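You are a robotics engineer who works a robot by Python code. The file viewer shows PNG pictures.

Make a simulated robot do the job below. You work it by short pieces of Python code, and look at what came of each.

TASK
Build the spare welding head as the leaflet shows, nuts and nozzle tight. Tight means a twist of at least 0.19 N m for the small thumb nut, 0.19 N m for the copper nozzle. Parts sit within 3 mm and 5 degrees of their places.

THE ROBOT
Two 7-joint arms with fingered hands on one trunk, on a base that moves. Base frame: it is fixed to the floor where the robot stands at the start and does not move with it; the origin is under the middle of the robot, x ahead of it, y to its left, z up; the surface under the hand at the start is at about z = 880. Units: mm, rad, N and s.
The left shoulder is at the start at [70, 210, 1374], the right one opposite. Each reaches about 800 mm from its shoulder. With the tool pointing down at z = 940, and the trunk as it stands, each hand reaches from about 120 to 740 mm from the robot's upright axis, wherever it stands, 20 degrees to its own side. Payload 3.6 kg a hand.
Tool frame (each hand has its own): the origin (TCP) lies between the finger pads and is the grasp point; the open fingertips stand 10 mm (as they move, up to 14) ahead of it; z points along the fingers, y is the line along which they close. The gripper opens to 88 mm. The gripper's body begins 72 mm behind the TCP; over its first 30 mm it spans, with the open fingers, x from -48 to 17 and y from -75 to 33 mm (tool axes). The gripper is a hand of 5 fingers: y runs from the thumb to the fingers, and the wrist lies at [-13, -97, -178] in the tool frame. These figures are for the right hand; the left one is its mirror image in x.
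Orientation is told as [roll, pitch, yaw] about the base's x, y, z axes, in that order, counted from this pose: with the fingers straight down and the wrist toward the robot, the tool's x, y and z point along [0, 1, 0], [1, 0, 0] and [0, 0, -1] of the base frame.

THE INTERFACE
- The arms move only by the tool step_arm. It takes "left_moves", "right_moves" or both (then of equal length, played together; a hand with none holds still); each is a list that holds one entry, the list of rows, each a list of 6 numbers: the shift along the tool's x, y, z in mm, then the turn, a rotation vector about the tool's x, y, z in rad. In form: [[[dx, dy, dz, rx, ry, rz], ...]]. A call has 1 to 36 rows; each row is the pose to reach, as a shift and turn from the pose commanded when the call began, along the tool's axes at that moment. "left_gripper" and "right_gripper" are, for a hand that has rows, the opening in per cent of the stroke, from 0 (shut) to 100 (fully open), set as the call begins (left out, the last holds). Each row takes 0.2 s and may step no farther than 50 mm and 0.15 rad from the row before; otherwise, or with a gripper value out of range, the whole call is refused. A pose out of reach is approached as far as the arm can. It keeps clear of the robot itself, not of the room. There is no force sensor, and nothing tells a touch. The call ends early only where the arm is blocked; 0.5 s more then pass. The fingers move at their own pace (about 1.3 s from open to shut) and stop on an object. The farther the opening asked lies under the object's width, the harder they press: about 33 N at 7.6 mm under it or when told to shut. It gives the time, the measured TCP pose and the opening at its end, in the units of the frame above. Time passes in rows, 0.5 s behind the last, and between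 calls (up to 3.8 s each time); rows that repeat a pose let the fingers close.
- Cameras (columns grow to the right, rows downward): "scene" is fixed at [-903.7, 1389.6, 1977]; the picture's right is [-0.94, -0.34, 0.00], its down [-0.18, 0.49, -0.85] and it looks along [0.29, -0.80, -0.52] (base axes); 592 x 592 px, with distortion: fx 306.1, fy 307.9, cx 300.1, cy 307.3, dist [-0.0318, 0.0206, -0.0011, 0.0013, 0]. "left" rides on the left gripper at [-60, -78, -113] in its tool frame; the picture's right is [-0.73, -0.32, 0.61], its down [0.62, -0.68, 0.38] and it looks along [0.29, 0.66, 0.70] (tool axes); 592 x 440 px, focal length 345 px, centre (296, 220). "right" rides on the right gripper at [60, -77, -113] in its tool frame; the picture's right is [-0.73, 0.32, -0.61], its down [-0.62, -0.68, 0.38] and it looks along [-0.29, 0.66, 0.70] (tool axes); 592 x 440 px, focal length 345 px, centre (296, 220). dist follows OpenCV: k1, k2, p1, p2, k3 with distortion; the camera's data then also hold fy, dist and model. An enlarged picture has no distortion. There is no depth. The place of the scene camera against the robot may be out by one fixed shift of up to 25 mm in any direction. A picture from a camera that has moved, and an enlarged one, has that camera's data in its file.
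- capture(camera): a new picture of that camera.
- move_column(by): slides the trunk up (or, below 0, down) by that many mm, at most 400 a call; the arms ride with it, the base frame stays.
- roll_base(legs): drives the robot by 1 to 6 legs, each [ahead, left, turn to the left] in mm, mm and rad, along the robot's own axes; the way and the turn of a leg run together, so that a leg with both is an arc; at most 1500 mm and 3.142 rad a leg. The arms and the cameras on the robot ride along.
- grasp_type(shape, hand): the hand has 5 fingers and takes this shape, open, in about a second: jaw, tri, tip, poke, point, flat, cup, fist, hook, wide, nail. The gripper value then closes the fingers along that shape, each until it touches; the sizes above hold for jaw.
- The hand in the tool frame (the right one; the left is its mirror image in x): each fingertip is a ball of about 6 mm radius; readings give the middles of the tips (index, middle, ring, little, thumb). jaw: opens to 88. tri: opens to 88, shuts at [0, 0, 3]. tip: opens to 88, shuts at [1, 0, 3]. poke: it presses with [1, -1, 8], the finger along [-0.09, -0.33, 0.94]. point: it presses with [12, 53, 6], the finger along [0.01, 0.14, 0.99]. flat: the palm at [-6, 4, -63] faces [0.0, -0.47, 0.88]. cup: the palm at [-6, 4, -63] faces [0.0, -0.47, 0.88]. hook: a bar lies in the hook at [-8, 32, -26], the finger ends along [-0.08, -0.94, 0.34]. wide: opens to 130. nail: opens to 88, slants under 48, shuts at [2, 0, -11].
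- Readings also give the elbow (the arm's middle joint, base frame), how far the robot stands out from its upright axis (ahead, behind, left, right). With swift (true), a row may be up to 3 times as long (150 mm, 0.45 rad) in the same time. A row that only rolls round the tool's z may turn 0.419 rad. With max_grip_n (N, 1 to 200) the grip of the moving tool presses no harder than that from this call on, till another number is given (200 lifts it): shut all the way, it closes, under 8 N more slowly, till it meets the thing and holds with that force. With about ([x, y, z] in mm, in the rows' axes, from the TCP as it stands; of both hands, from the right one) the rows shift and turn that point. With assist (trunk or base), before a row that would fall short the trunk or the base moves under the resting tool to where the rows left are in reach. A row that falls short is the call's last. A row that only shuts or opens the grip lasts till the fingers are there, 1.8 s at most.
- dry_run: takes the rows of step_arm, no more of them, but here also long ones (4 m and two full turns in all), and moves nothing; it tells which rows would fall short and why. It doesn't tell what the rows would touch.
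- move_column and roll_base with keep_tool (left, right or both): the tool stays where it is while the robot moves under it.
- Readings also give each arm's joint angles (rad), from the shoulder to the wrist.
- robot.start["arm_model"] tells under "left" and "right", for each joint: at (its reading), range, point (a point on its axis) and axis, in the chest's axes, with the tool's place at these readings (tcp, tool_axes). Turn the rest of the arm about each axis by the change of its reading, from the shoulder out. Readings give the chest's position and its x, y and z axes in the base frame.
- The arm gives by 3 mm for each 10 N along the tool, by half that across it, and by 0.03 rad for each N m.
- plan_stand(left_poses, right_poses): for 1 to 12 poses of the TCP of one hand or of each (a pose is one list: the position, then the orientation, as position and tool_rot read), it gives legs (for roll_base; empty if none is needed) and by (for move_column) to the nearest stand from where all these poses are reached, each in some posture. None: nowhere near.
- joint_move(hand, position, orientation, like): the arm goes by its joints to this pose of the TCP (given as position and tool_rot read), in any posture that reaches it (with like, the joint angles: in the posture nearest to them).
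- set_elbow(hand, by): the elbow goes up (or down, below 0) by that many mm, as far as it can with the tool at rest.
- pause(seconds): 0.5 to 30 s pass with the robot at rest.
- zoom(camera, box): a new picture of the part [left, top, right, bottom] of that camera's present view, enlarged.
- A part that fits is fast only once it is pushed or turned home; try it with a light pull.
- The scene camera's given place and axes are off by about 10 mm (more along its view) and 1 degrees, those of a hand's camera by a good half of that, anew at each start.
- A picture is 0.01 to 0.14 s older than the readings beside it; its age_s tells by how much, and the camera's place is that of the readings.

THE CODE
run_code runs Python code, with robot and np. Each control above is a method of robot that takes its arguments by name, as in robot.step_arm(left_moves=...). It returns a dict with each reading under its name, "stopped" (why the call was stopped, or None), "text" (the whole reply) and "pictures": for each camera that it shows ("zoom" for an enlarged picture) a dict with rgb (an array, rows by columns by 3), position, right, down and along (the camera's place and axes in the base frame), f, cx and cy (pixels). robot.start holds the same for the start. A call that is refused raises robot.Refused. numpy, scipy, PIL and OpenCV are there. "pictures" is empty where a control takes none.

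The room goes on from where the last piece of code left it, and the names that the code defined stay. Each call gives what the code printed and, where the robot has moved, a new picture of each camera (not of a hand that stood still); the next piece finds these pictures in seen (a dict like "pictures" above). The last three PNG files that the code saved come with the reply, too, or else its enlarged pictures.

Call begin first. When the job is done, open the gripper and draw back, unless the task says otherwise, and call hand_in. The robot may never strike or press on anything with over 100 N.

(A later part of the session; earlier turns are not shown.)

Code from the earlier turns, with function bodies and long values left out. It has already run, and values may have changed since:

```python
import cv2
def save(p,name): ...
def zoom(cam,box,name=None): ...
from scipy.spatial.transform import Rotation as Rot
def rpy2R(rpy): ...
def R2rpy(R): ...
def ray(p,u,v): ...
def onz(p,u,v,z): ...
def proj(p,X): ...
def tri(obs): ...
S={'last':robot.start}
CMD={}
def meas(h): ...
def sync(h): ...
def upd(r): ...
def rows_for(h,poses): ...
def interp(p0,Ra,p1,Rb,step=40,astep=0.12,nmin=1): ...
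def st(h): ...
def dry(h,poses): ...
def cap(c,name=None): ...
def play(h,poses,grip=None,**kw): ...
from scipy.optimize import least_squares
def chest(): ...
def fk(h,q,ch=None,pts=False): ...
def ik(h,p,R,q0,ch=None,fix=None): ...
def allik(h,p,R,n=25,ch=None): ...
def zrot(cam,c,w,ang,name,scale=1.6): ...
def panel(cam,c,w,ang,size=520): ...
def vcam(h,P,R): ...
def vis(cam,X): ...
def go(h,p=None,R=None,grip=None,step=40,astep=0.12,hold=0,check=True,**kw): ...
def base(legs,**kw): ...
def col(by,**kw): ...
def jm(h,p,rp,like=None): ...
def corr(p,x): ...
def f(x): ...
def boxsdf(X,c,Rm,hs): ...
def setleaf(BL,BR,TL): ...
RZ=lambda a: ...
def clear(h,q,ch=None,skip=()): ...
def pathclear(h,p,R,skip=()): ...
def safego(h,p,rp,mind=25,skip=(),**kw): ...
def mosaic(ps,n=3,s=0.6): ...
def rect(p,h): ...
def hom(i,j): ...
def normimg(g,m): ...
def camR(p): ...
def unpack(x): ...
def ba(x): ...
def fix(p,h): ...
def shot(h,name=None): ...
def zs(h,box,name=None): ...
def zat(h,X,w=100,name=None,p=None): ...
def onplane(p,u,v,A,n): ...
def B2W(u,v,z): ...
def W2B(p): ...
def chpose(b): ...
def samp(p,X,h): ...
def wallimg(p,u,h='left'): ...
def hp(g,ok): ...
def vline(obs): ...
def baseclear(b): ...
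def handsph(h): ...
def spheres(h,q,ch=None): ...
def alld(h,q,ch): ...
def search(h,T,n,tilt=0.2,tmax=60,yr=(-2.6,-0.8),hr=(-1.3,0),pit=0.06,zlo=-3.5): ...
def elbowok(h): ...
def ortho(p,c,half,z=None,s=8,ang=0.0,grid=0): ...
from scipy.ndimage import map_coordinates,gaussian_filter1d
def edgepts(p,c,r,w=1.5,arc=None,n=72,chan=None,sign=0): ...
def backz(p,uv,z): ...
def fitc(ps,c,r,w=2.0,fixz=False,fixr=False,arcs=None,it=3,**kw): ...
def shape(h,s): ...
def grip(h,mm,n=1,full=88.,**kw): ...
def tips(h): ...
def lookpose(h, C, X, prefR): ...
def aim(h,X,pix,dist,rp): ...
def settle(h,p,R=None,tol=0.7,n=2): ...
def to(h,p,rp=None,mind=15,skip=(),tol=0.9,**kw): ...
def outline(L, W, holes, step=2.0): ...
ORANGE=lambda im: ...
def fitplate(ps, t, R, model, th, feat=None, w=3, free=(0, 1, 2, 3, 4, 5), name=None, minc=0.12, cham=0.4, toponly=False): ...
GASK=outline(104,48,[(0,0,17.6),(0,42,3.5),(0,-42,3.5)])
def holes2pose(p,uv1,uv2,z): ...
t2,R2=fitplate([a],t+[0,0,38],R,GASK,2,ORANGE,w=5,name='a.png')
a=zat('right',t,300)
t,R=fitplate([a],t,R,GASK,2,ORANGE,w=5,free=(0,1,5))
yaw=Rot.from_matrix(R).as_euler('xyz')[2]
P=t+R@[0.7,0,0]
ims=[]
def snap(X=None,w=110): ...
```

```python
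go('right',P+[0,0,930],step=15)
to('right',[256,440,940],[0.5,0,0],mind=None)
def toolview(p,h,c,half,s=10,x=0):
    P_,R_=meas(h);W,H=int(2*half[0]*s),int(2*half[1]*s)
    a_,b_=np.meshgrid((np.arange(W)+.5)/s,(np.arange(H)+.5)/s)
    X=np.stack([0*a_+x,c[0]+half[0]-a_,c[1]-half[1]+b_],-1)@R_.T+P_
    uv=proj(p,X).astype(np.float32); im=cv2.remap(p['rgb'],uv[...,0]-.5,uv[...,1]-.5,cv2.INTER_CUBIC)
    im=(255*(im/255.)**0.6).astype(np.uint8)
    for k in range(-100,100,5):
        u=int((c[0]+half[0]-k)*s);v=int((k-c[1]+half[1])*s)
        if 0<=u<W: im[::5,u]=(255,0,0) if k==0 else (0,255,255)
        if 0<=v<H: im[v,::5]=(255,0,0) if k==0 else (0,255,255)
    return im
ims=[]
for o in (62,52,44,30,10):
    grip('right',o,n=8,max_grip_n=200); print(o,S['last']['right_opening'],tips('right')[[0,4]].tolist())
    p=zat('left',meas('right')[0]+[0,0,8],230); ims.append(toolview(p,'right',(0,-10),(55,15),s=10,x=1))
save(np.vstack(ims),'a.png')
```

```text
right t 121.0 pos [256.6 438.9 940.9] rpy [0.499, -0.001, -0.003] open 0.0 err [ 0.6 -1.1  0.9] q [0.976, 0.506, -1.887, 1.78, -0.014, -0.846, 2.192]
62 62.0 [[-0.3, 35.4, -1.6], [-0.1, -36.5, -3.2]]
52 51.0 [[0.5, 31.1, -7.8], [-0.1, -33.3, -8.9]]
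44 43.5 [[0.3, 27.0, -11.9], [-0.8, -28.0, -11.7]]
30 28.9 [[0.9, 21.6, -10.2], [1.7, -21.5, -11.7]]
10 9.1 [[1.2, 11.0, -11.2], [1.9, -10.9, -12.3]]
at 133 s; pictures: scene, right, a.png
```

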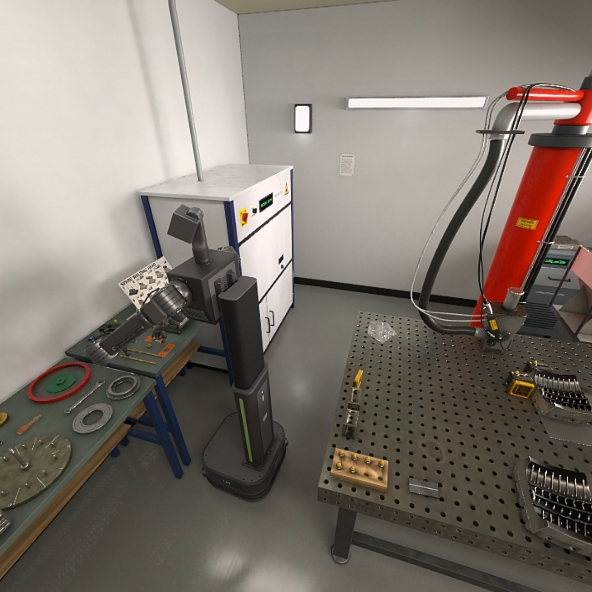

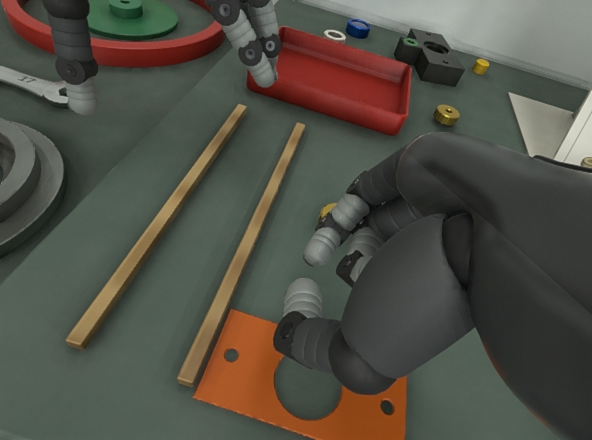

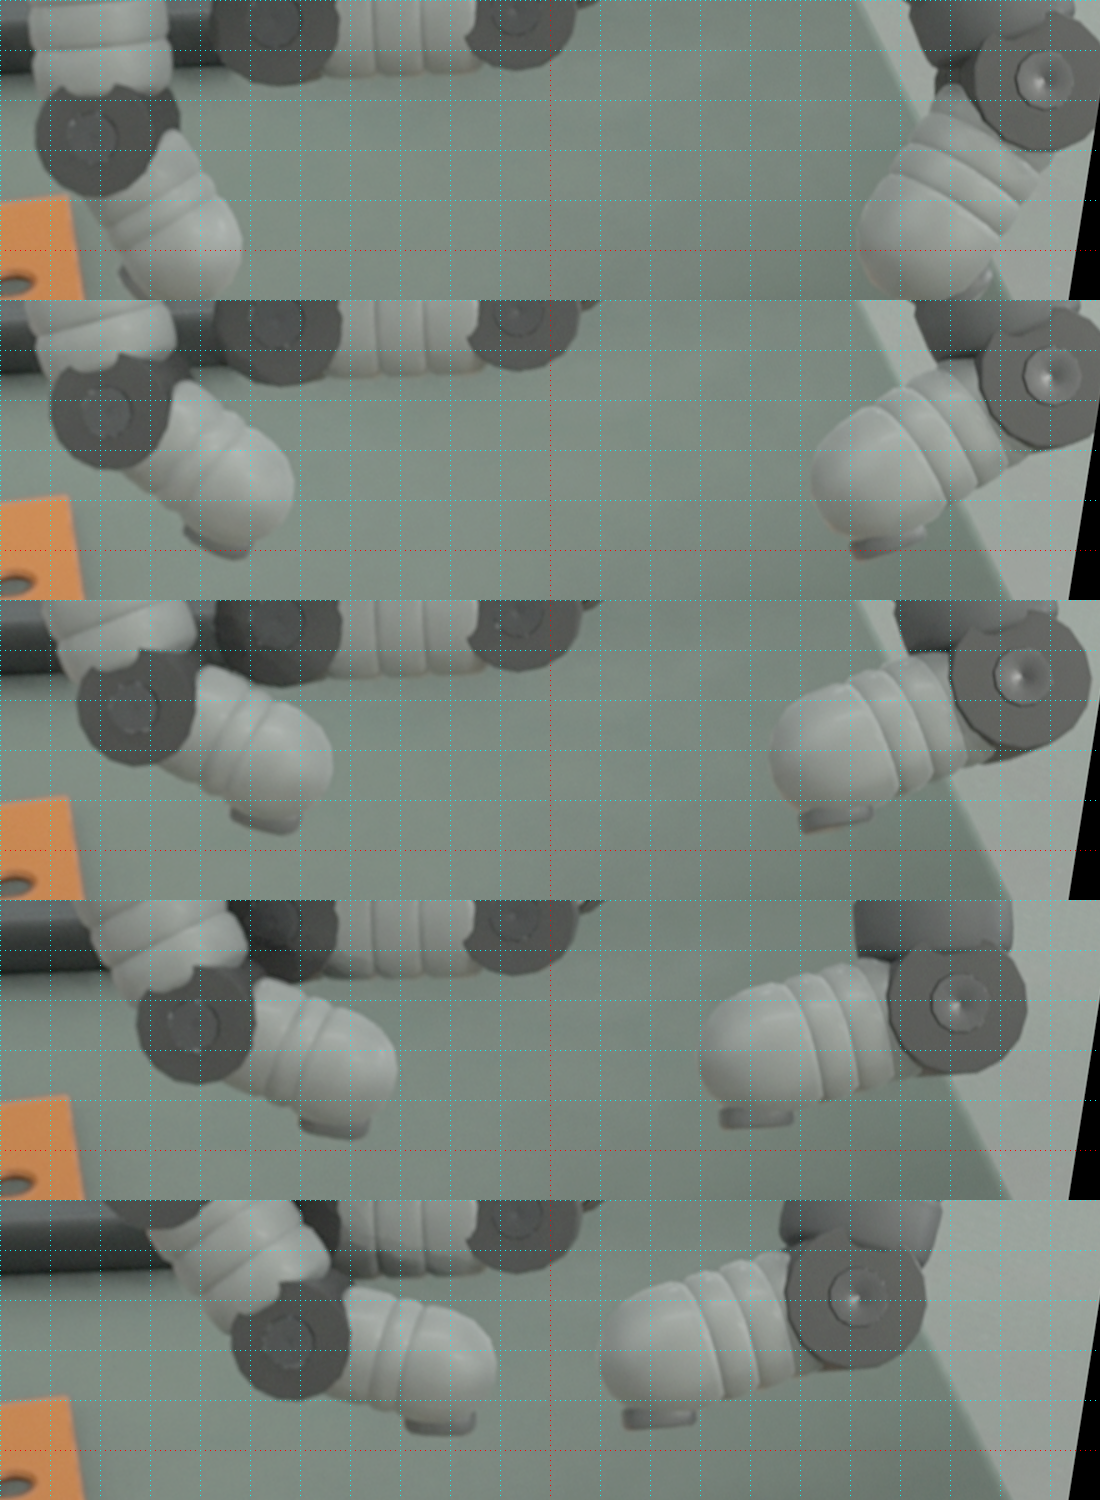

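```python
grip('right',51.5,n=8,max_grip_n=200)
to('right',[235,416,925],[0,0,0.0],mind=None,tol=None)
pr=shot('right','c.png')
def findgasket(p,near,z=882):
    im=p['rgb'].astype(float);m=(ORANGE(im)>0.27).astype(np.uint8)
    ys,xs=np.nonzero(m);X=backz(p,np.c_[xs+.5,ys+.5],z);k=np.linalg.norm(X[:,:2]-np.array(near)[:2],axis=1)<62
    rc=cv2.minAreaRect(X[k,:2].astype(np.float32));print(rc);return rc
rc=findgasket(pr,[240,415])
```

```text
right t 137.0 pos [236.5 415.  925.1] rpy [0.001, 0.002, -0.001] open 51.1 err [ 1.5 -1.   0.1] q [1.075, 0.307, -2.012, 1.77, 0.269, -1.321, 1.939]
((239.54969787597656, 417.74468994140625), (46.9526252746582, 102.83394622802734), 4.637302398681641)
at 137 s; pictures: scene, right, c.png
```

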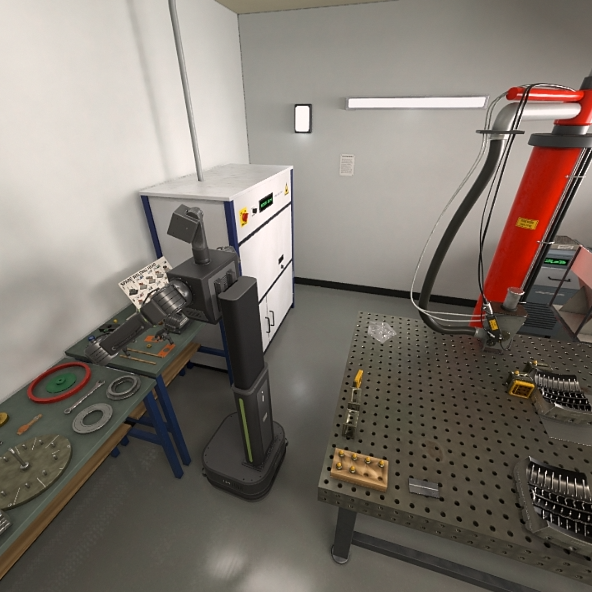

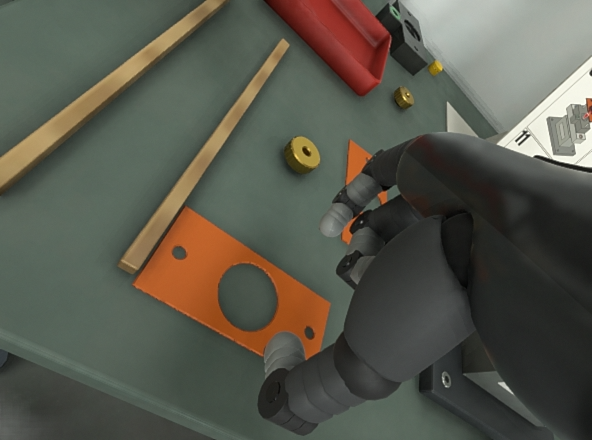

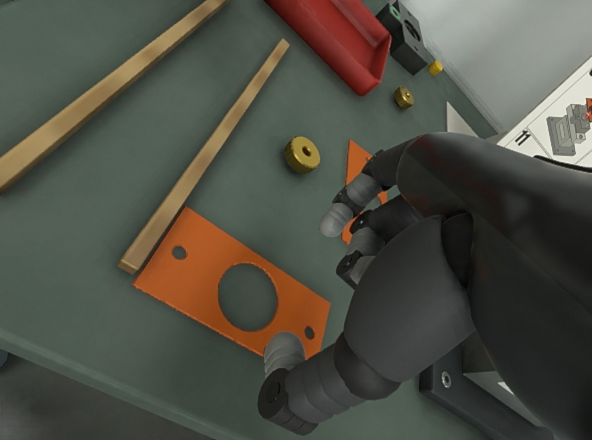

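```python
t=np.array([239.5,417.7,882]);a=zat('right',t,270);t,R=fitplate([a],t,RZ(0.08),GASK,2,ORANGE,w=3,free=(0,1,5))
yaw=Rot.from_matrix(R).as_euler('xyz')[2]
P=t+R@[0.3,0,0];P[2]=0
to('right',P+[0,0,886],[0,0.0,yaw],mind=None,step=15)
for z in (879,873.5):
    go('right',P+[0,0,z],step=4); st('right')
ims=[]
r=play('right',[CMD['right']]*4,grip=0,max_grip_n=5); st('right'); print(tips('right')[[0,4]].tolist()); snap()
for z in (878,882,890):
    go('right',P+[0,0,z],step=3); st('right'); print(tips('right')[[0,4]].tolist()); snap()
    if S['last']['right_opening']<38: break
save(mosaic(ims,2,0.8),'a.png')
```

```text
fit [240.12 417.27 882.  ] rot [0.   0.   0.08] med 0.105 [217]
right t 139.3 pos [239.9 417.8 885.7] rpy [0.005, 0.003, 0.085] open 51.1 err [-0.519  0.502 -0.3  ] q [1.031, 0.279, -2.063, 1.637, 0.206, -1.168, 1.916]
right t 140.0 pos [240.4 417.2 878.4] rpy [0.005, 0.001, 0.085] open 50.9 err [-0.019 -0.098 -0.6  ] q [1.018, 0.274, -2.063, 1.609, 0.194, -1.152, 1.918]
right t 140.7 pos [240.5 416.8 877.9] rpy [0.006, -0.001, 0.087] open 50.5 err [ 0.081 -0.498  4.4  ] q [1.012, 0.272, -2.061, 1.6, 0.188, -1.145, 1.916]
right t 142.2 pos [240.7 417.  875.4] rpy [0.006, 0.001, 0.086] open 42.2 err [ 0.281 -0.298  1.9  ] q [1.009, 0.271, -2.061, 1.595, 0.187, -1.143, 1.918]
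[[1.7, 26.8, -10.4], [0.6, -27.0, -11.4]]
right t 143.2 pos [239.4 416.6 876.4] rpy [0.007, 0.003, 0.085] open 37.6 err [-1.019 -0.698 -1.6  ] q [1.012, 0.276, -2.059, 1.607, 0.19, -1.152, 1.915]
[[0.7, 22.5, -12.6], [0.7, -23.6, -12.0]]
at 144 s; pictures: scene, right, a.png
```

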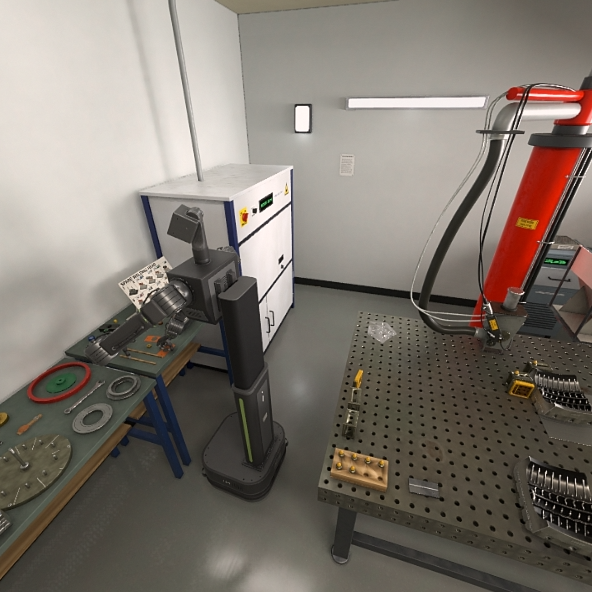

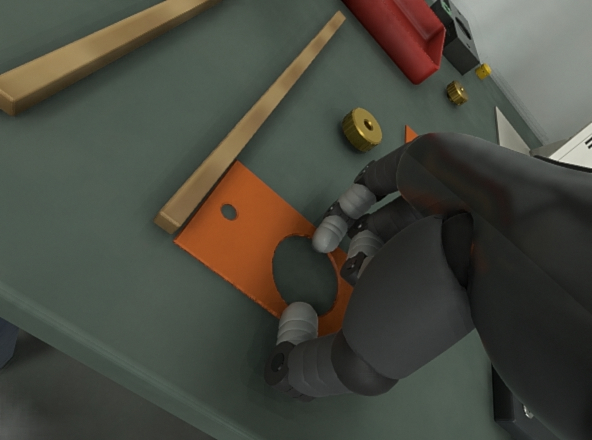

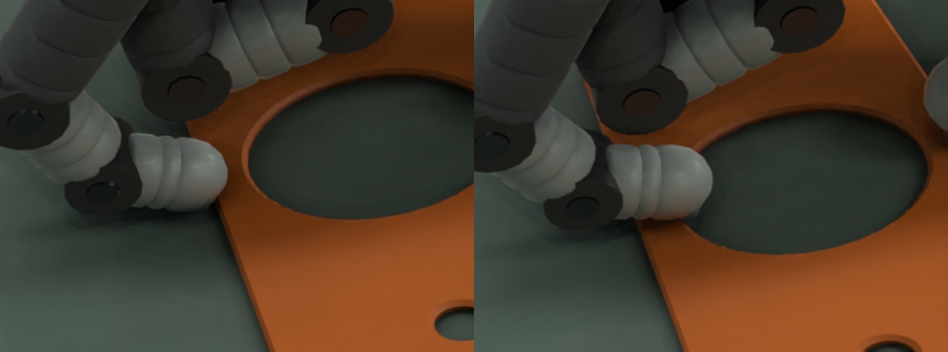

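```python
go('right',P+[0,0,890],step=6,grip=52/0.88)
to('right',P+[0,0,925],None,mind=None,tol=None,grip=18/0.88,max_grip_n=200)
pr=shot('right');rc=findgasket(pr,[240,415])
t=np.array([*rc[0],882]);a=zat('right',t,270);t,R=fitplate([a],t,R,GASK,2,ORANGE,w=4,free=(0,1,5),name='b.png')
yaw=Rot.from_matrix(R).as_euler('xyz')[2]
P=t+R@[20.9+0.7,-2,0];P[2]=0
to('right',P+[0,0,886],[0,0.0,yaw],mind=None,step=15)
for z in (878,873):
    go('right',P+[0,0,z],step=4); st('right')
ims=[]
def snap(X=None,w=130):
    p,R_=meas('right')
    ims.append(zat('left',p+[0,0,5] if X is None else X,w)['rgb'])
snap()
r=play('right',[CMD['right']]*4,grip=0,max_grip_n=5); st('right'); print(tips('right')[[0,4]].tolist()); snap()
for z in (880,892):
    go('right',P+[0,0,z],step=4); st('right'); print(tips('right')[[0,4]].tolist()); snap()
save(mosaic(ims,2,0.8),'a.png')
```

```text
right t 146.4 pos [239.8 415.8 923.4] rpy [0.007, 0.003, 0.085] open 26.8 err [-0.619 -1.498 -1.6  ] q [1.107, 0.319, -2.046, 1.773, 0.262, -1.241, 1.899]
((242.01605224609375, 418.2716979980469), (47.17451858520508, 102.60833740234375), 5.059137344360352)
fit [242.79 417.77 882.  ] rot [0.    0.    0.085] med 0.043 [189]
right t 148.8 pos [264.8 417.4 886.3] rpy [0.0, -0.004, 0.087] open 17.4 err [ 0.322 -0.218  0.3  ] q [1.058, 0.264, -2.058, 1.567, 0.241, -1.112, 1.887]
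right t 149.6 pos [266.4 418.3 877.2] rpy [-0.002, -0.004, 0.087] open 17.4 err [ 1.922  0.682 -0.8  ] q [1.038, 0.255, -2.058, 1.534, 0.23, -1.094, 1.887]
right t 150.6 pos [264.8 417.6 874.1] rpy [-0.003, -0.001, 0.092] open 18.5 err [ 0.322 -0.018  1.1  ] q [1.033, 0.25, -2.056, 1.518, 0.23, -1.082, 1.878]
right t 152.1 pos [264.6 417.8 875. ] rpy [-0.003, -0.001, 0.092] open 3.0 err [0.122 0.182 2.   ] q [1.031, 0.25, -2.056, 1.517, 0.23, -1.082, 1.878]
[[4.8, 4.6, -10.8], [2.1, -9.0, -11.8]]
right t 153.0 pos [265.6 417.9 881.9] rpy [-0.005, -0.001, 0.092] open 1.7 err [1.122 0.282 1.9  ] q [1.042, 0.258, -2.051, 1.545, 0.237, -1.098, 1.873]
[[4.8, 4.6, -10.8], [2.1, -9.2, -10.8]]
right t 154.0 pos [263.5 418.  892.7] rpy [-0.003, 0.001, 0.092] open 1.7 err [-0.978  0.382  0.7  ] q [1.059, 0.274, -2.04, 1.59, 0.25, -1.124, 1.861]
[[4.8, 4.6, -10.8], [2.1, -9.2, -10.8]]
at 154 s; pictures: scene, right, b.png, a.png
```

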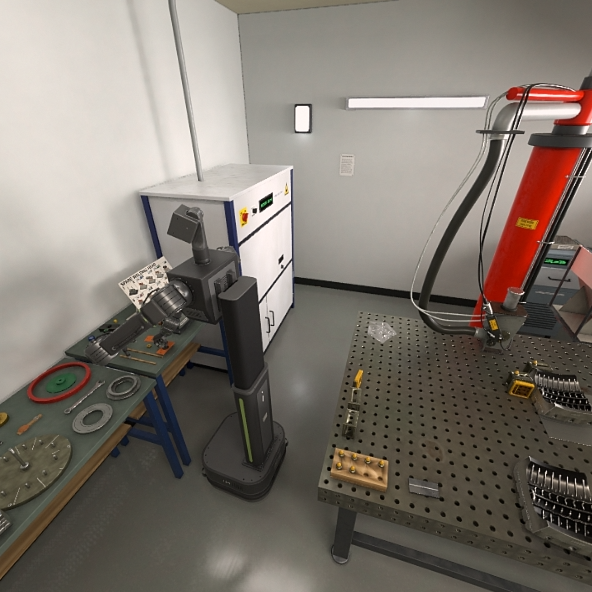

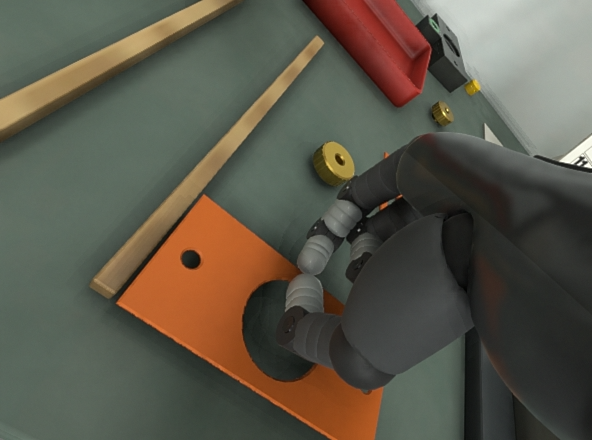

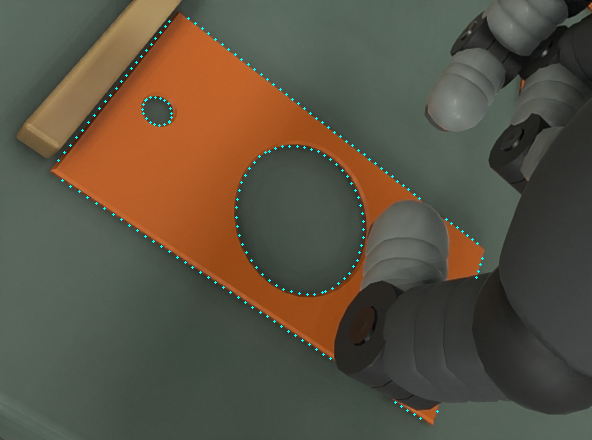

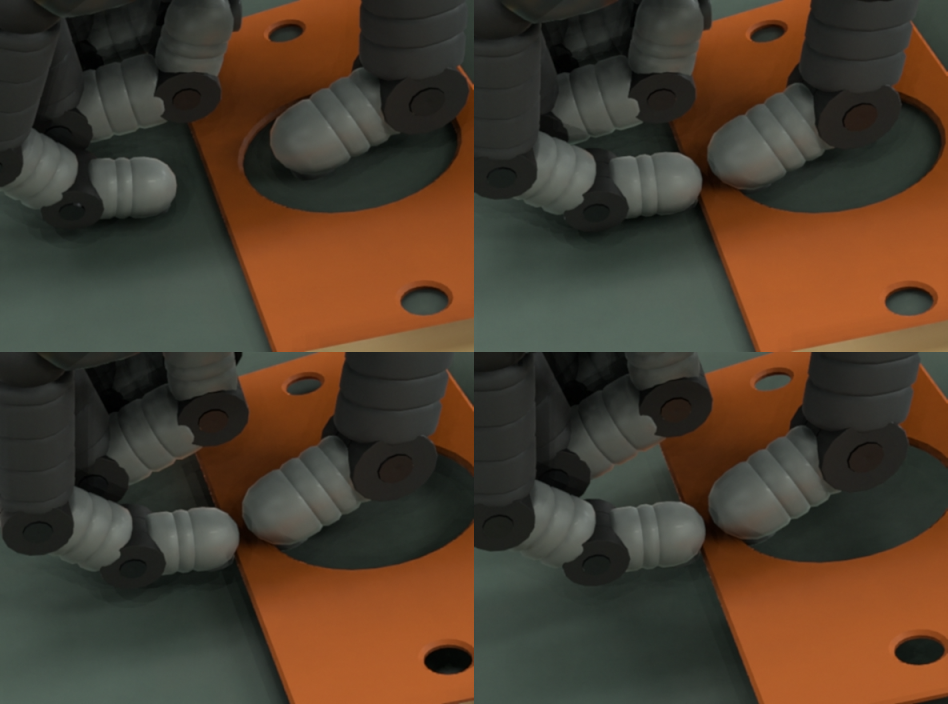

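```python
go('right',P+[0,0,915],step=6); st('right')
a=zs('right',[100,180,450,440]); b=zat('left',meas('right')[0]+[-20,0,0],260)
save(np.hstack([a['rgb'],b['rgb']]),'a.png')
```

```text
right t 155.2 pos [264.8 416.8 915. ] rpy [-0.005, 0.001, 0.092] open 1.7 err [ 0.322 -0.818  0.   ] q [1.115, 0.295, -2.039, 1.67, 0.291, -1.164, 1.857]
at 155 s; pictures: scene, right, a.png
```

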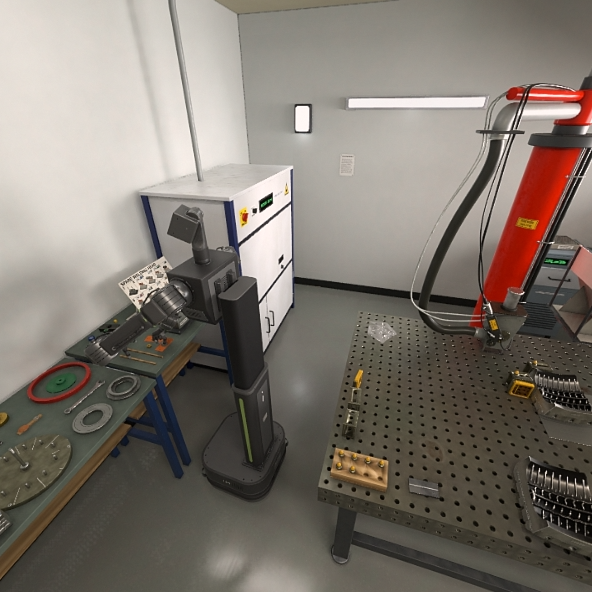

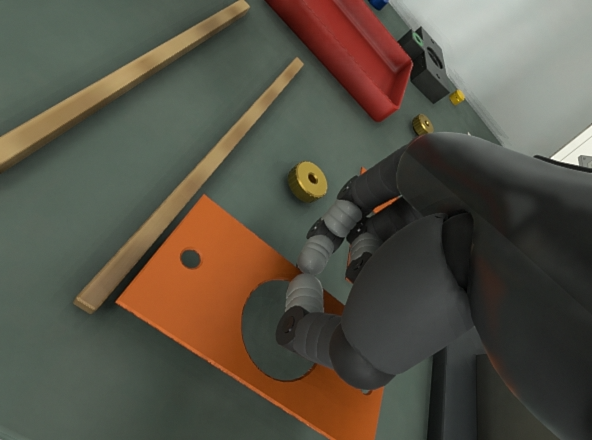

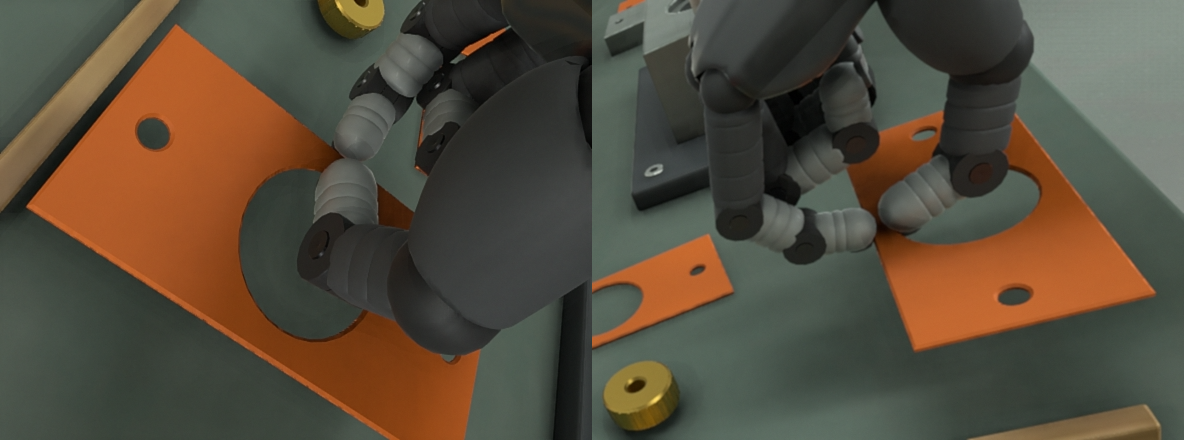

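```python
def pnp(obs,t,R):
    def f(x):
        Rn=Rot.from_rotvec(x[3:]).as_matrix()@R
        return np.concatenate([proj(p,Rn@np.array(X,float)+t+x[:3])-[u,v] for p,u,v,X in obs])
    s=least_squares(f,np.zeros(6));print('pnp res',np.abs(s.fun).max().round(1));return t+s.x[:3],Rot.from_rotvec(s.x[3:]).as_matrix()@R
t,R=pnp([(a,178,25,(24,52,0)),(a,27,206,(-24,52,0)),(a,154,133,(0,42,0)),(b,323,349,(24,52,0)),(b,563,293,(-24,52,0)),(b,423,295,(0,42,0)),(b,334,133,(0,-42,0)),(b,424,113,(-24,-52,0))],meas('right')[0]+[-21,0,6],RZ(0.09))
print(t,Rot.from_matrix(R).as_euler('xyz'))
ta,Ra_=fitplate([a],t,R,GASK,2,ORANGE,w=2,name='a.png')
tb,Rb_=fitplate([a,b],t,R,GASK,2,ORANGE,w=2)
def intool(h,t,R): P_,R_=meas(h); return R_.T@(t-P_),R_.T@R
def inworld(h,HO): P_,R_=meas(h); return P_+R_@HO[0],R_@HO[1]
HO=intool('right',ta,Ra_);print(HO)
```

```text
pnp res 9.4
[240.404 416.893 918.731] [ 0.003 -0.048  0.056]
fit [240.32 417.65 922.97] rot [-0.031 -0.002  0.077] med 0.066 [168]
fit [241.35 417.56 921.38] rot [-0.034 -0.015  0.077] med 0.186 [154, 170]
(array([  3.054, -24.31 ,  -7.957]), array([[-0.015,  1.   ,  0.026],
       [ 1.   ,  0.015, -0.003],
       [-0.003,  0.026, -1.   ]]))
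at 155 s; pictures: a.png
```

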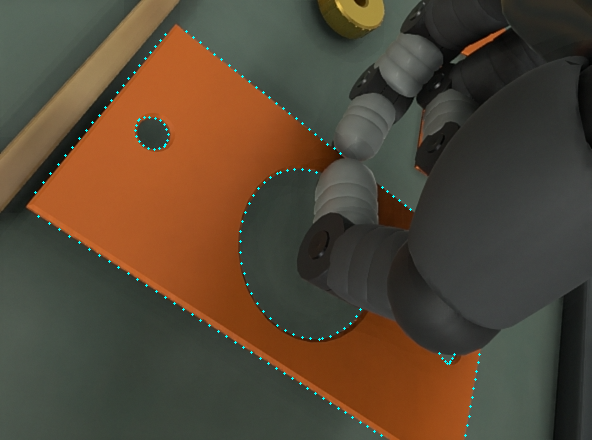

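```python
HC=np.array([317.1,198.7]);HYAW=0.080;RH=RZ(HYAW);PINZ=1026.8
def toolfor(HO,t,R):
    Rt=R@HO[1].T; return np.array(t,float)-Rt@HO[0],Rt
Pt,Rt=toolfor(HO,[*HC,1045],RH);print(Pt,R2rpy(Rt))
to('right',[290,370,1020],None,mind=None,tol=None,step=20)
to('right',[320,300,1055],Rt,mind=None,tol=None,step=20)
to('right',Pt+[0,0,10],Rt,mind=None,tol=None,step=20)
to('left',[390,380,1030],[-0.3,-0.3,-1.1],tol=None)
sync('right')
to('right',Pt+[0,0,-6],Rt,mind=None,step=10)
a=zs('right',[100,180,450,440]); b=zat('left',[*HC,1030],240)
save(np.hstack([a['rgb'],b['rgb']]),'a.png')
```

```text
[ 341.549  198.177 1036.902] [0.026 0.003 0.095]
right t 156.8 pos [ 290.5  370.8 1020.6] rpy [-0.003, -0.001, 0.092] open 1.3 err [0.5 0.8 0.6] q [1.346, 0.511, -1.976, 1.953, 0.473, -1.208, 1.733]
right t 158.4 pos [ 320.9  300.  1057. ] rpy [0.025, 0.004, 0.1] open 1.3 err [0.9 0.  2. ] q [1.457, 0.744, -1.974, 1.998, 0.567, -1.035, 1.567]
right t 160.1 pos [ 342.6  198.2 1049.1] rpy [0.025, 0.002, 0.102] open 1.1 err [1.051 0.023 2.198] q [1.515, 0.97, -2.056, 1.913, 0.621, -0.775, 1.363]
left t 162.2 pos [ 390.5  378.5 1028.7] rpy [-0.295, -0.293, -1.101] open 87.6 err [ 0.5 -1.5 -1.3] q [1.148, 0.332, -1.599, 1.044, 2.309, -0.602, -0.962]
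right t 164.6 pos [ 341.   198.8 1030.6] rpy [0.026, 0.003, 0.091] open 1.6 err [-0.549  0.623 -0.302] q [1.468, 0.956, -2.044, 1.892, 0.578, -0.771, 1.396]
at 165 s; pictures: scene, right, left, a.png
```

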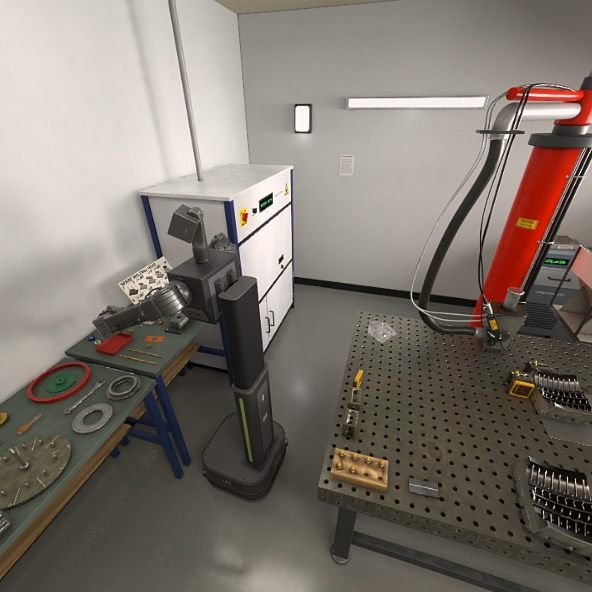

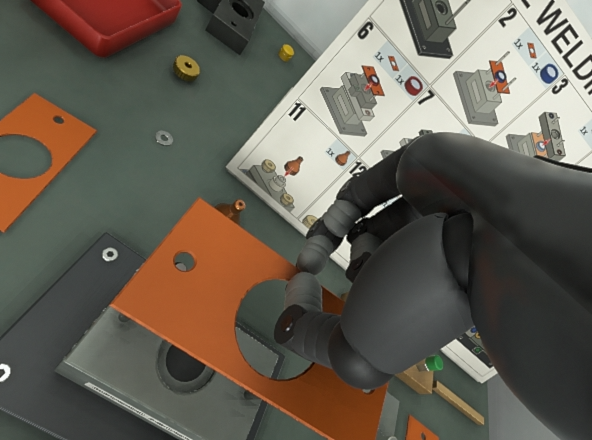

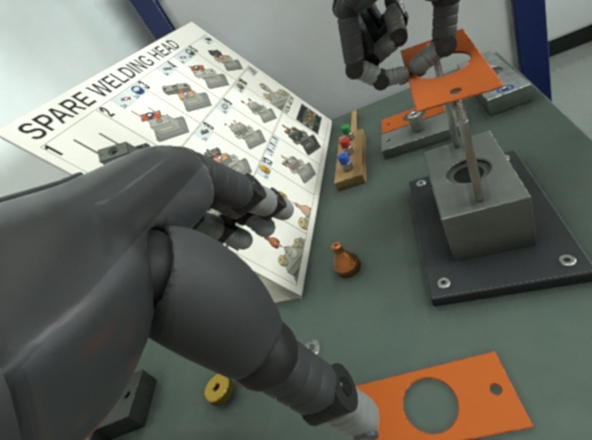

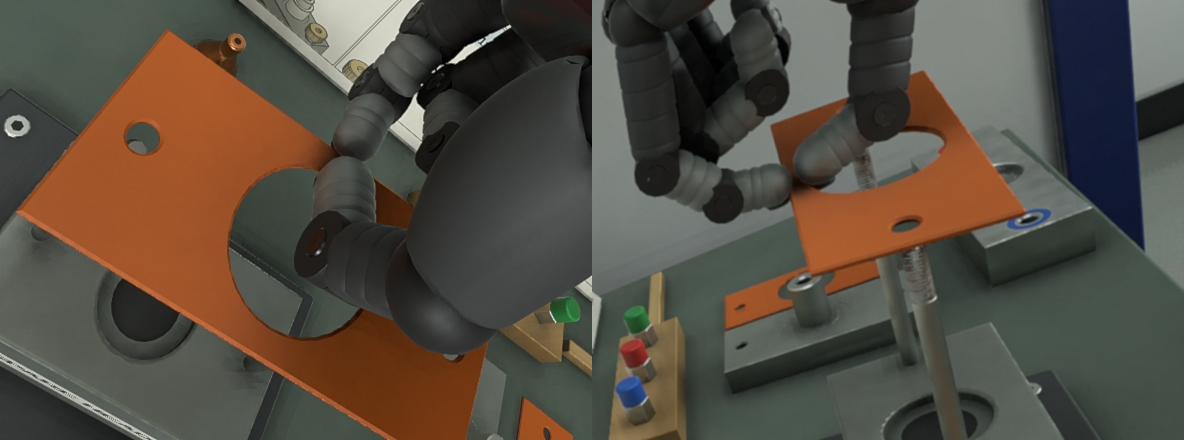

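```python
def circ(c,r,R=np.eye(3),n=40):
    th=np.linspace(0,2*np.pi,n,endpoint=False);return np.array(c,float)+np.c_[r*np.cos(th),r*np.sin(th),0*th]@R.T
def pinpos(s,z=PINZ): return np.r_[HC,z]+RH@[0,42*s,0]
def draw(p,sets,scale=1):
    im=cv2.resize(p['rgb'],None,fx=scale,fy=scale,interpolation=cv2.INTER_CUBIC) if scale!=1 else p['rgb'].copy()
    for X,colr in sets:
        for u in proj(p,np.atleast_2d(X))*scale:
            if np.all(np.abs(u)<1e4): cv2.circle(im,(int(u[0]),int(u[1])),1,colr,-1)
    return im
def pinsets(p,z0=945):
    out=[]
    for s_ in (1,-1):
        c=pinpos(s_);d=c-p['position'];n=np.array([-d[1],d[0],0]);n/=np.linalg.norm(n)
        zz=np.arange(z0,1026,3.)
        for k in (3,-3): out.append((np.c_[np.tile((c+k*n)[:2],(len(zz),1)),zz],(255,0,255)))
        out.append((circ(c,2.1,n=14),(255,0,255)))
    return out
t,R=inworld('right',HO)
ta,Ra_=fitplate([a],t,R,GASK,2,ORANGE,w=4)
ta,Ra_=fitplate([a],ta,Ra_,GASK,2,ORANGE,w=1.5)
tb,Rb_=fitplate([b],ta,Ra_,GASK,2,ORANGE,w=2,free=(0,2))
HO=intool('right',ta,Ra_);print(HO[0],R2rpy(meas('right')[1]))
a2=zat('right',pinpos(1),100);b2=zat('left',pinpos(1),110)
hs=lambda t,R:[(circ(t+R@[0,42*s_,0],4,R,16),(0,255,255)) for s_ in (1,-1)]
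save(np.vstack([np.hstack([draw(a,pinsets(a)+hs(ta,Ra_)),draw(b,pinsets(b)+hs(ta,Ra_))]),np.hstack([draw(a2,pinsets(a2)+hs(ta,Ra_)),draw(b2,pinsets(b2)+hs(ta,Ra_))])]),'a.png')
```

```text
fit [ 317.52  199.65 1037.68] rot [-0.076 -0.09   0.077] med 0.064 [164]
fit [ 317.53  199.65 1037.65] rot [-0.077 -0.091  0.077] med 0.061 [164]
fit [ 318.48  199.65 1035.57] rot [-0.077 -0.091  0.077] med 0.079 [150]
[  3.158 -23.313  -6.896] [0.026 0.003 0.091]
at 165 s; pictures: a.png
```

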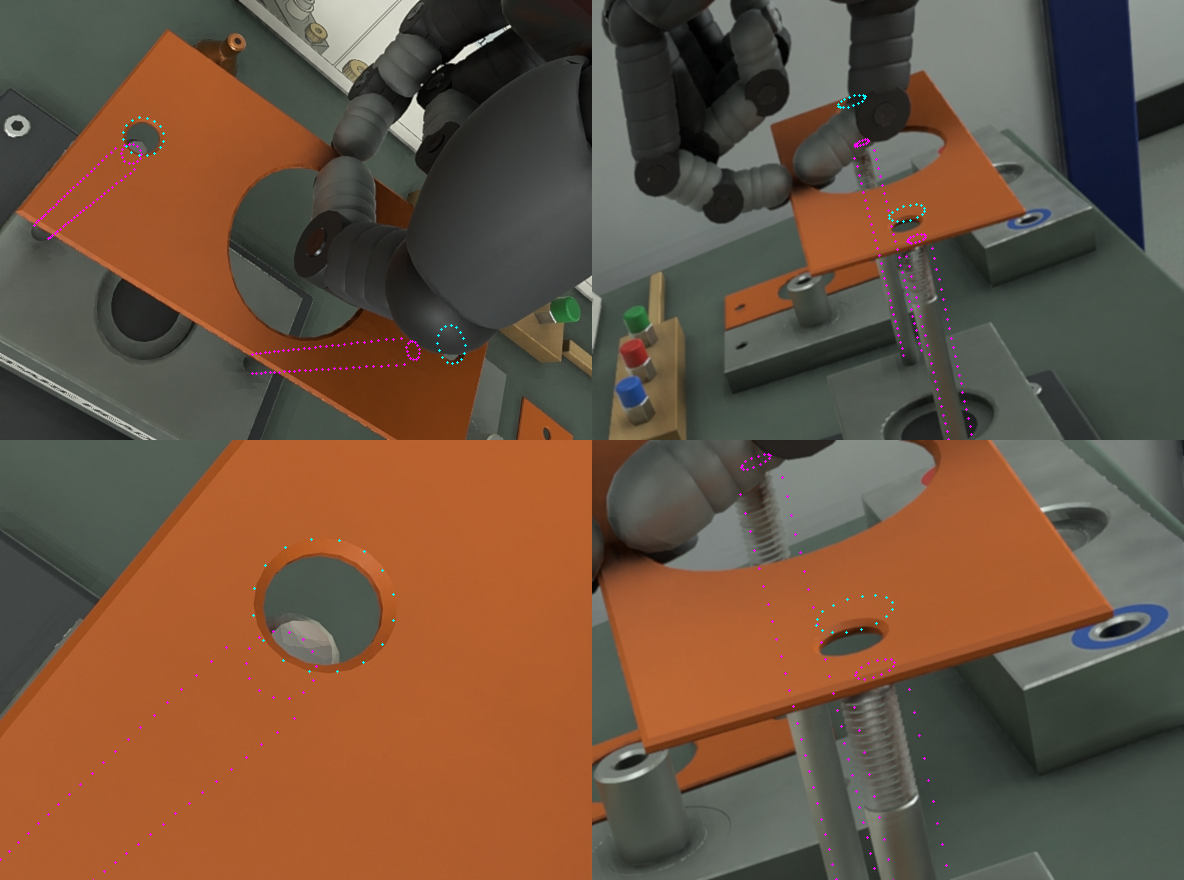

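```python
def pinoff(p,s_,z0,z1,w=2.5):
    # sideways offset (mm) of a pin's silhouette from the prediction, along n
    c=pinpos(s_);d=c-p['position'];n=np.array([-d[1],d[0],0]);n/=np.linalg.norm(n)
    zz=np.arange(z0,z1,0.5);kk=np.arange(-3-w-1,3+w+1,0.05)
    X=c*[1,1,0]+kk[None,:,None]*n+zz[:,None,None]*np.array([0,0,1.]);uv=proj(p,X)
    im=np.log(p['rgb'].astype(float)+10)
    pr=np.stack([map_coordinates(im[...,i],[uv[...,1]-.5,uv[...,0]-.5],order=1) for i in range(3)],-1)
    g=np.sqrt((gaussian_filter1d(pr,3,axis=1,order=1,mode='nearest')**2).sum(-1));g=np.sqrt(g).mean(0)
    best=max(((g[i]+g[i+m],(kk[i]+kk[i+m])/2,m*0.05) for m in range(112,128) for i in range(5,len(kk)-m-5)))
    return round(best[1],2),round(best[2],2),n
print(pinoff(b2,1,1003,1009),pinoff(b2,-1,975,1000),pinoff(b,1,960,1005))
Pt,Rt=toolfor(HO,[*(HC+[0.3,-0.6]),1033],RH)
to('right',Pt,Rt,mind=None,step=10)
a=zs('right',[100,180,450,440]);t,R=inworld('right',HO)
ta,Ra_=fitplate([a],t,R,GASK,2,ORANGE,w=3);HO=intool('right',ta,Ra_)
a2=zat('right',pinpos(1),100);b2=zat('left',pinpos(1),110)
print(pinoff(b2,1,1003,1009),pinoff(b2,-1,975,1000))
save(np.hstack([draw(a2,pinsets(a2)+hs(ta,Ra_)),draw(b2,pinsets(b2)+hs(ta,Ra_))]),'a.png')
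```

```text
(np.float64(1.47), 5.85, array([ 0.999, -0.034,  0.   ])) (np.float64(1.25), 6.1, array([ 1.   , -0.003,  0.   ])) (np.float64(1.32), 6.15, array([ 0.999, -0.034,  0.   ]))
right t 166.7 pos [ 340.6  198.6 1022.9] rpy [0.11, 0.094, 0.104] open 1.4 err [ 0.524  0.617 -0.781] q [1.518, 0.937, -2.101, 1.815, 0.799, -0.651, 1.279]
fit [ 316.82  199.75 1031.28] rot [ 0.026 -0.053  0.074] med 0.06 [169]
(np.float64(1.35), 5.8, array([ 0.999, -0.034,  0.   ])) (np.float64(1.12), 6.05, array([ 1.   , -0.003,  0.   ]))
at 167 s; pictures: scene, right, a.png
```

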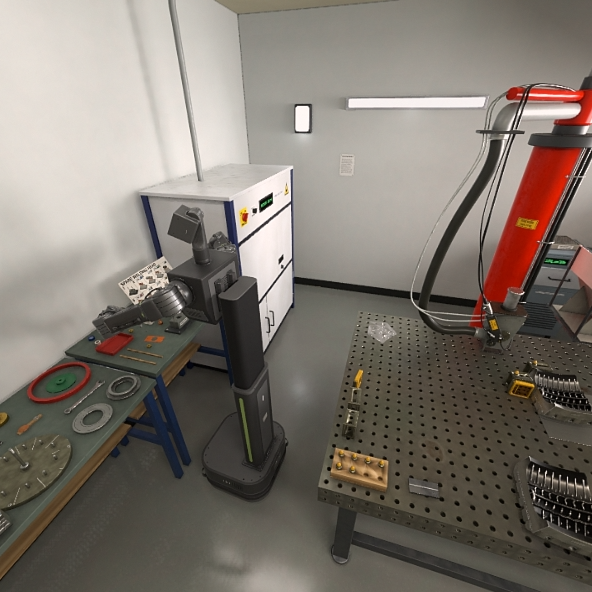

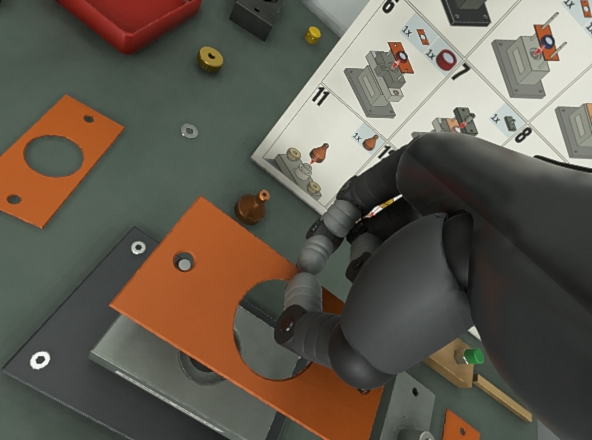

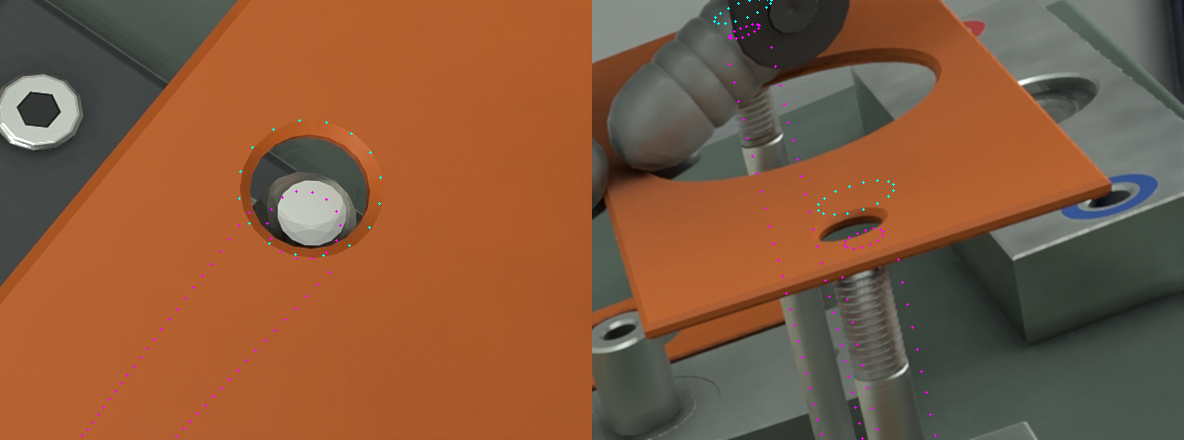

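```python
def pintop(pa,uv,pb,off,s_=1):
    o,n=off[0],off[2]; return onplane(pa,*uv,pinpos(s_)+o*n,n)
H_=tri([(a2,311,189),(b2,261,228)]);Pn=pintop(a2,(311,213),b2,pinoff(b2,1,1003,1009));print(H_,Pn,H_[0]-Pn)
o,d=ray(a2,311,213);print('pin if z=1026.8',onz(a2,311,213,1026.8),'hole by fit',ta+Ra_@[0,42,0])
tb,Rb_=fitplate([b2],ta+[1,0,-3],Ra_,GASK,2,ORANGE,w=2)
tb,Rb_=fitplate([b2],ta+[1,0,-3],Ra_,GASK,2,ORANGE,w=2,free=(0,2,3,4,5))
```

```text
(array([ 314.722,  241.656, 1029.038]), array([0.13, 0.13])) [ 315.1    240.742 1025.377] [-0.378  0.914  3.661]
pin if z=1026.8 [ 314.564  240.731 1026.8  ] hole by fit [ 313.647  241.619 1032.367]
fit [ 318.28  200.11 1029.05] rot [ 0.018 -0.057  0.077] med 0.057 [125]
fit [ 318.28  199.75 1028.92] rot [ 0.017 -0.054  0.077] med 0.066 [127]
at 167 s; pictures: none, as the robot has not moved
```

```python
def rel(h,d,rot=None,about=None,**kw):
    p,R=CMD[h];p=p+np.array(d,float)
    if rot is not None:
        D=Rot.from_rotvec(rot).as_matrix();R=D@R
        if about is not None: p=p+(D-np.eye(3))@(CMD[h][0]-np.array(about))
    return go(h,p,R,check=False,**kw)
rel('right',[0.4,-0.9,0],rot=[-0.018,0.03,0],about=ta)
rel('right',[0,0,-8],step=2); st('right')
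a=zs('right',[100,180,450,440]);b=zat('left',[*HC,1025],160)
t,R=inworld('right',HO);ta,Ra_=fitplate([a],t,R,GASK,2,ORANGE,w=3)
save(np.hstack([a['rgb'],b['rgb']]),'a.png')
```

```text
right t 168.5 pos [ 339.7  197.2 1014. ] rpy [0.094, 0.127, 0.102] open 1.4 err [-0.538  0.26  -1.02 ] q [1.513, 0.911, -2.112, 1.784, 0.843, -0.658, 1.248]
fit [ 315.08  198.66 1021.38] rot [ 0.01  -0.035  0.077] med 0.052 [164]
at 168 s; pictures: scene, right, a.png
```

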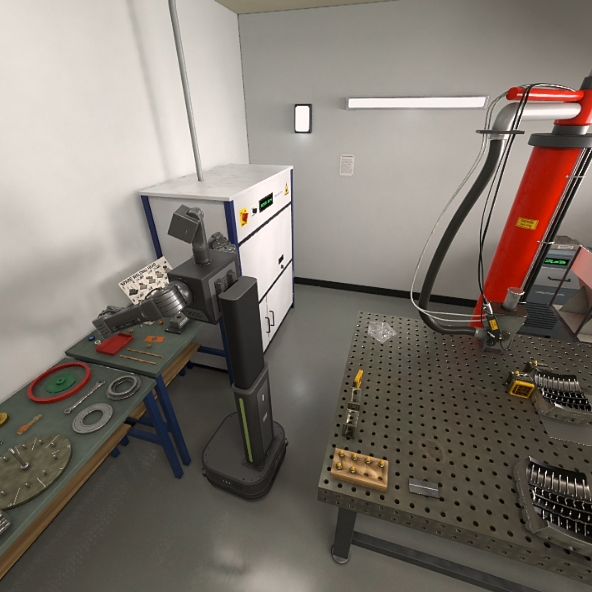

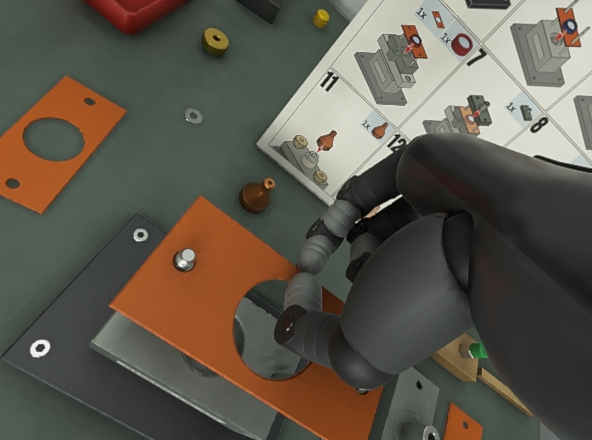

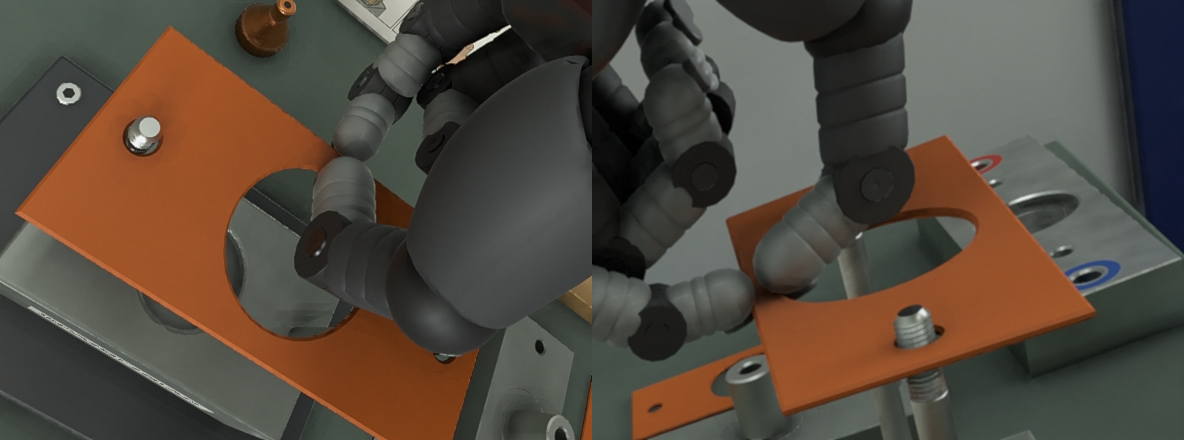

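```python
rel('right',[0.3,0,-45],step=5); st('right')
b=zat('left',[*HC,1000],260,'a.png')
P_,R_=meas('right');print(R_.T@(pinpos(-1)-P_))
```

```text
right t 170.9 pos [341.1 199.2 968.3] rpy [0.094, 0.127, 0.1] open 0.5 err [ 0.562  2.26  -1.72 ] q [1.386, 0.859, -2.086, 1.676, 0.747, -0.599, 1.3]
[-34.764 -31.98  -58.412]
at 171 s; pictures: scene, right, a.png
```

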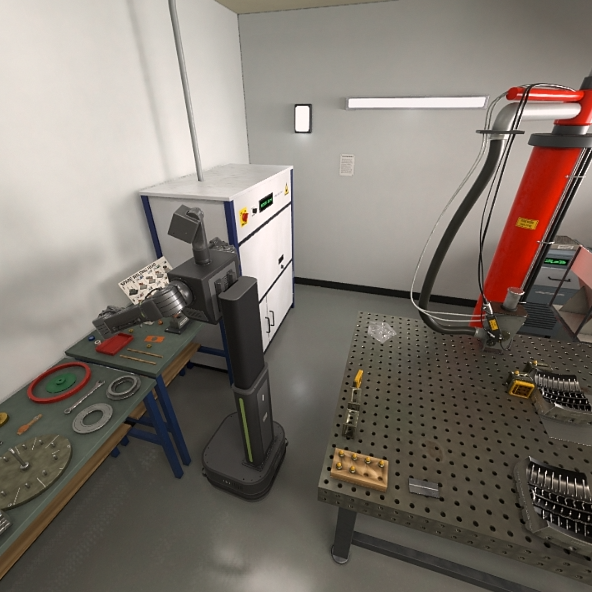

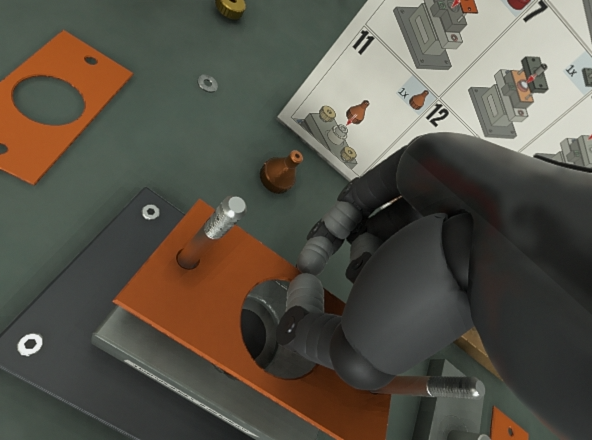

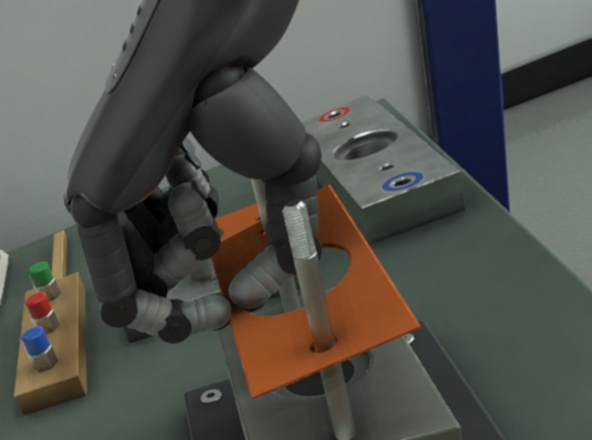

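```python
rel('right',[-0.3,-0.8,-20],step=4); st('right')
b=zat('left',[*HC,980],260,'a.png')
grip('right',16,n=5,max_grip_n=200); st('right')
b=zat('left',[*HC,980],260,'b.png')
rel('right',[0,0,100],step=15); st('right')
```

```text
right t 172.6 pos [340.6 196.2 948.7] rpy [0.094, 0.127, 0.102] open 0.5 err [ 0.362  0.06  -1.32 ] q [1.332, 0.826, -2.087, 1.614, 0.696, -0.56, 1.337]
right t 174.6 pos [340.7 195.8 948.6] rpy [0.094, 0.127, 0.102] open 17.0 err [ 0.462 -0.34  -1.42 ] q [1.332, 0.826, -2.087, 1.614, 0.698, -0.559, 1.337]
right t 176.5 pos [ 341.2  196.4 1049.1] rpy [0.094, 0.126, 0.102] open 17.0 err [ 0.962  0.26  -0.92 ] q [1.564, 0.948, -2.084, 1.833, 0.913, -0.71, 1.189]
at 177 s; pictures: scene, right, a.png, b.png
```

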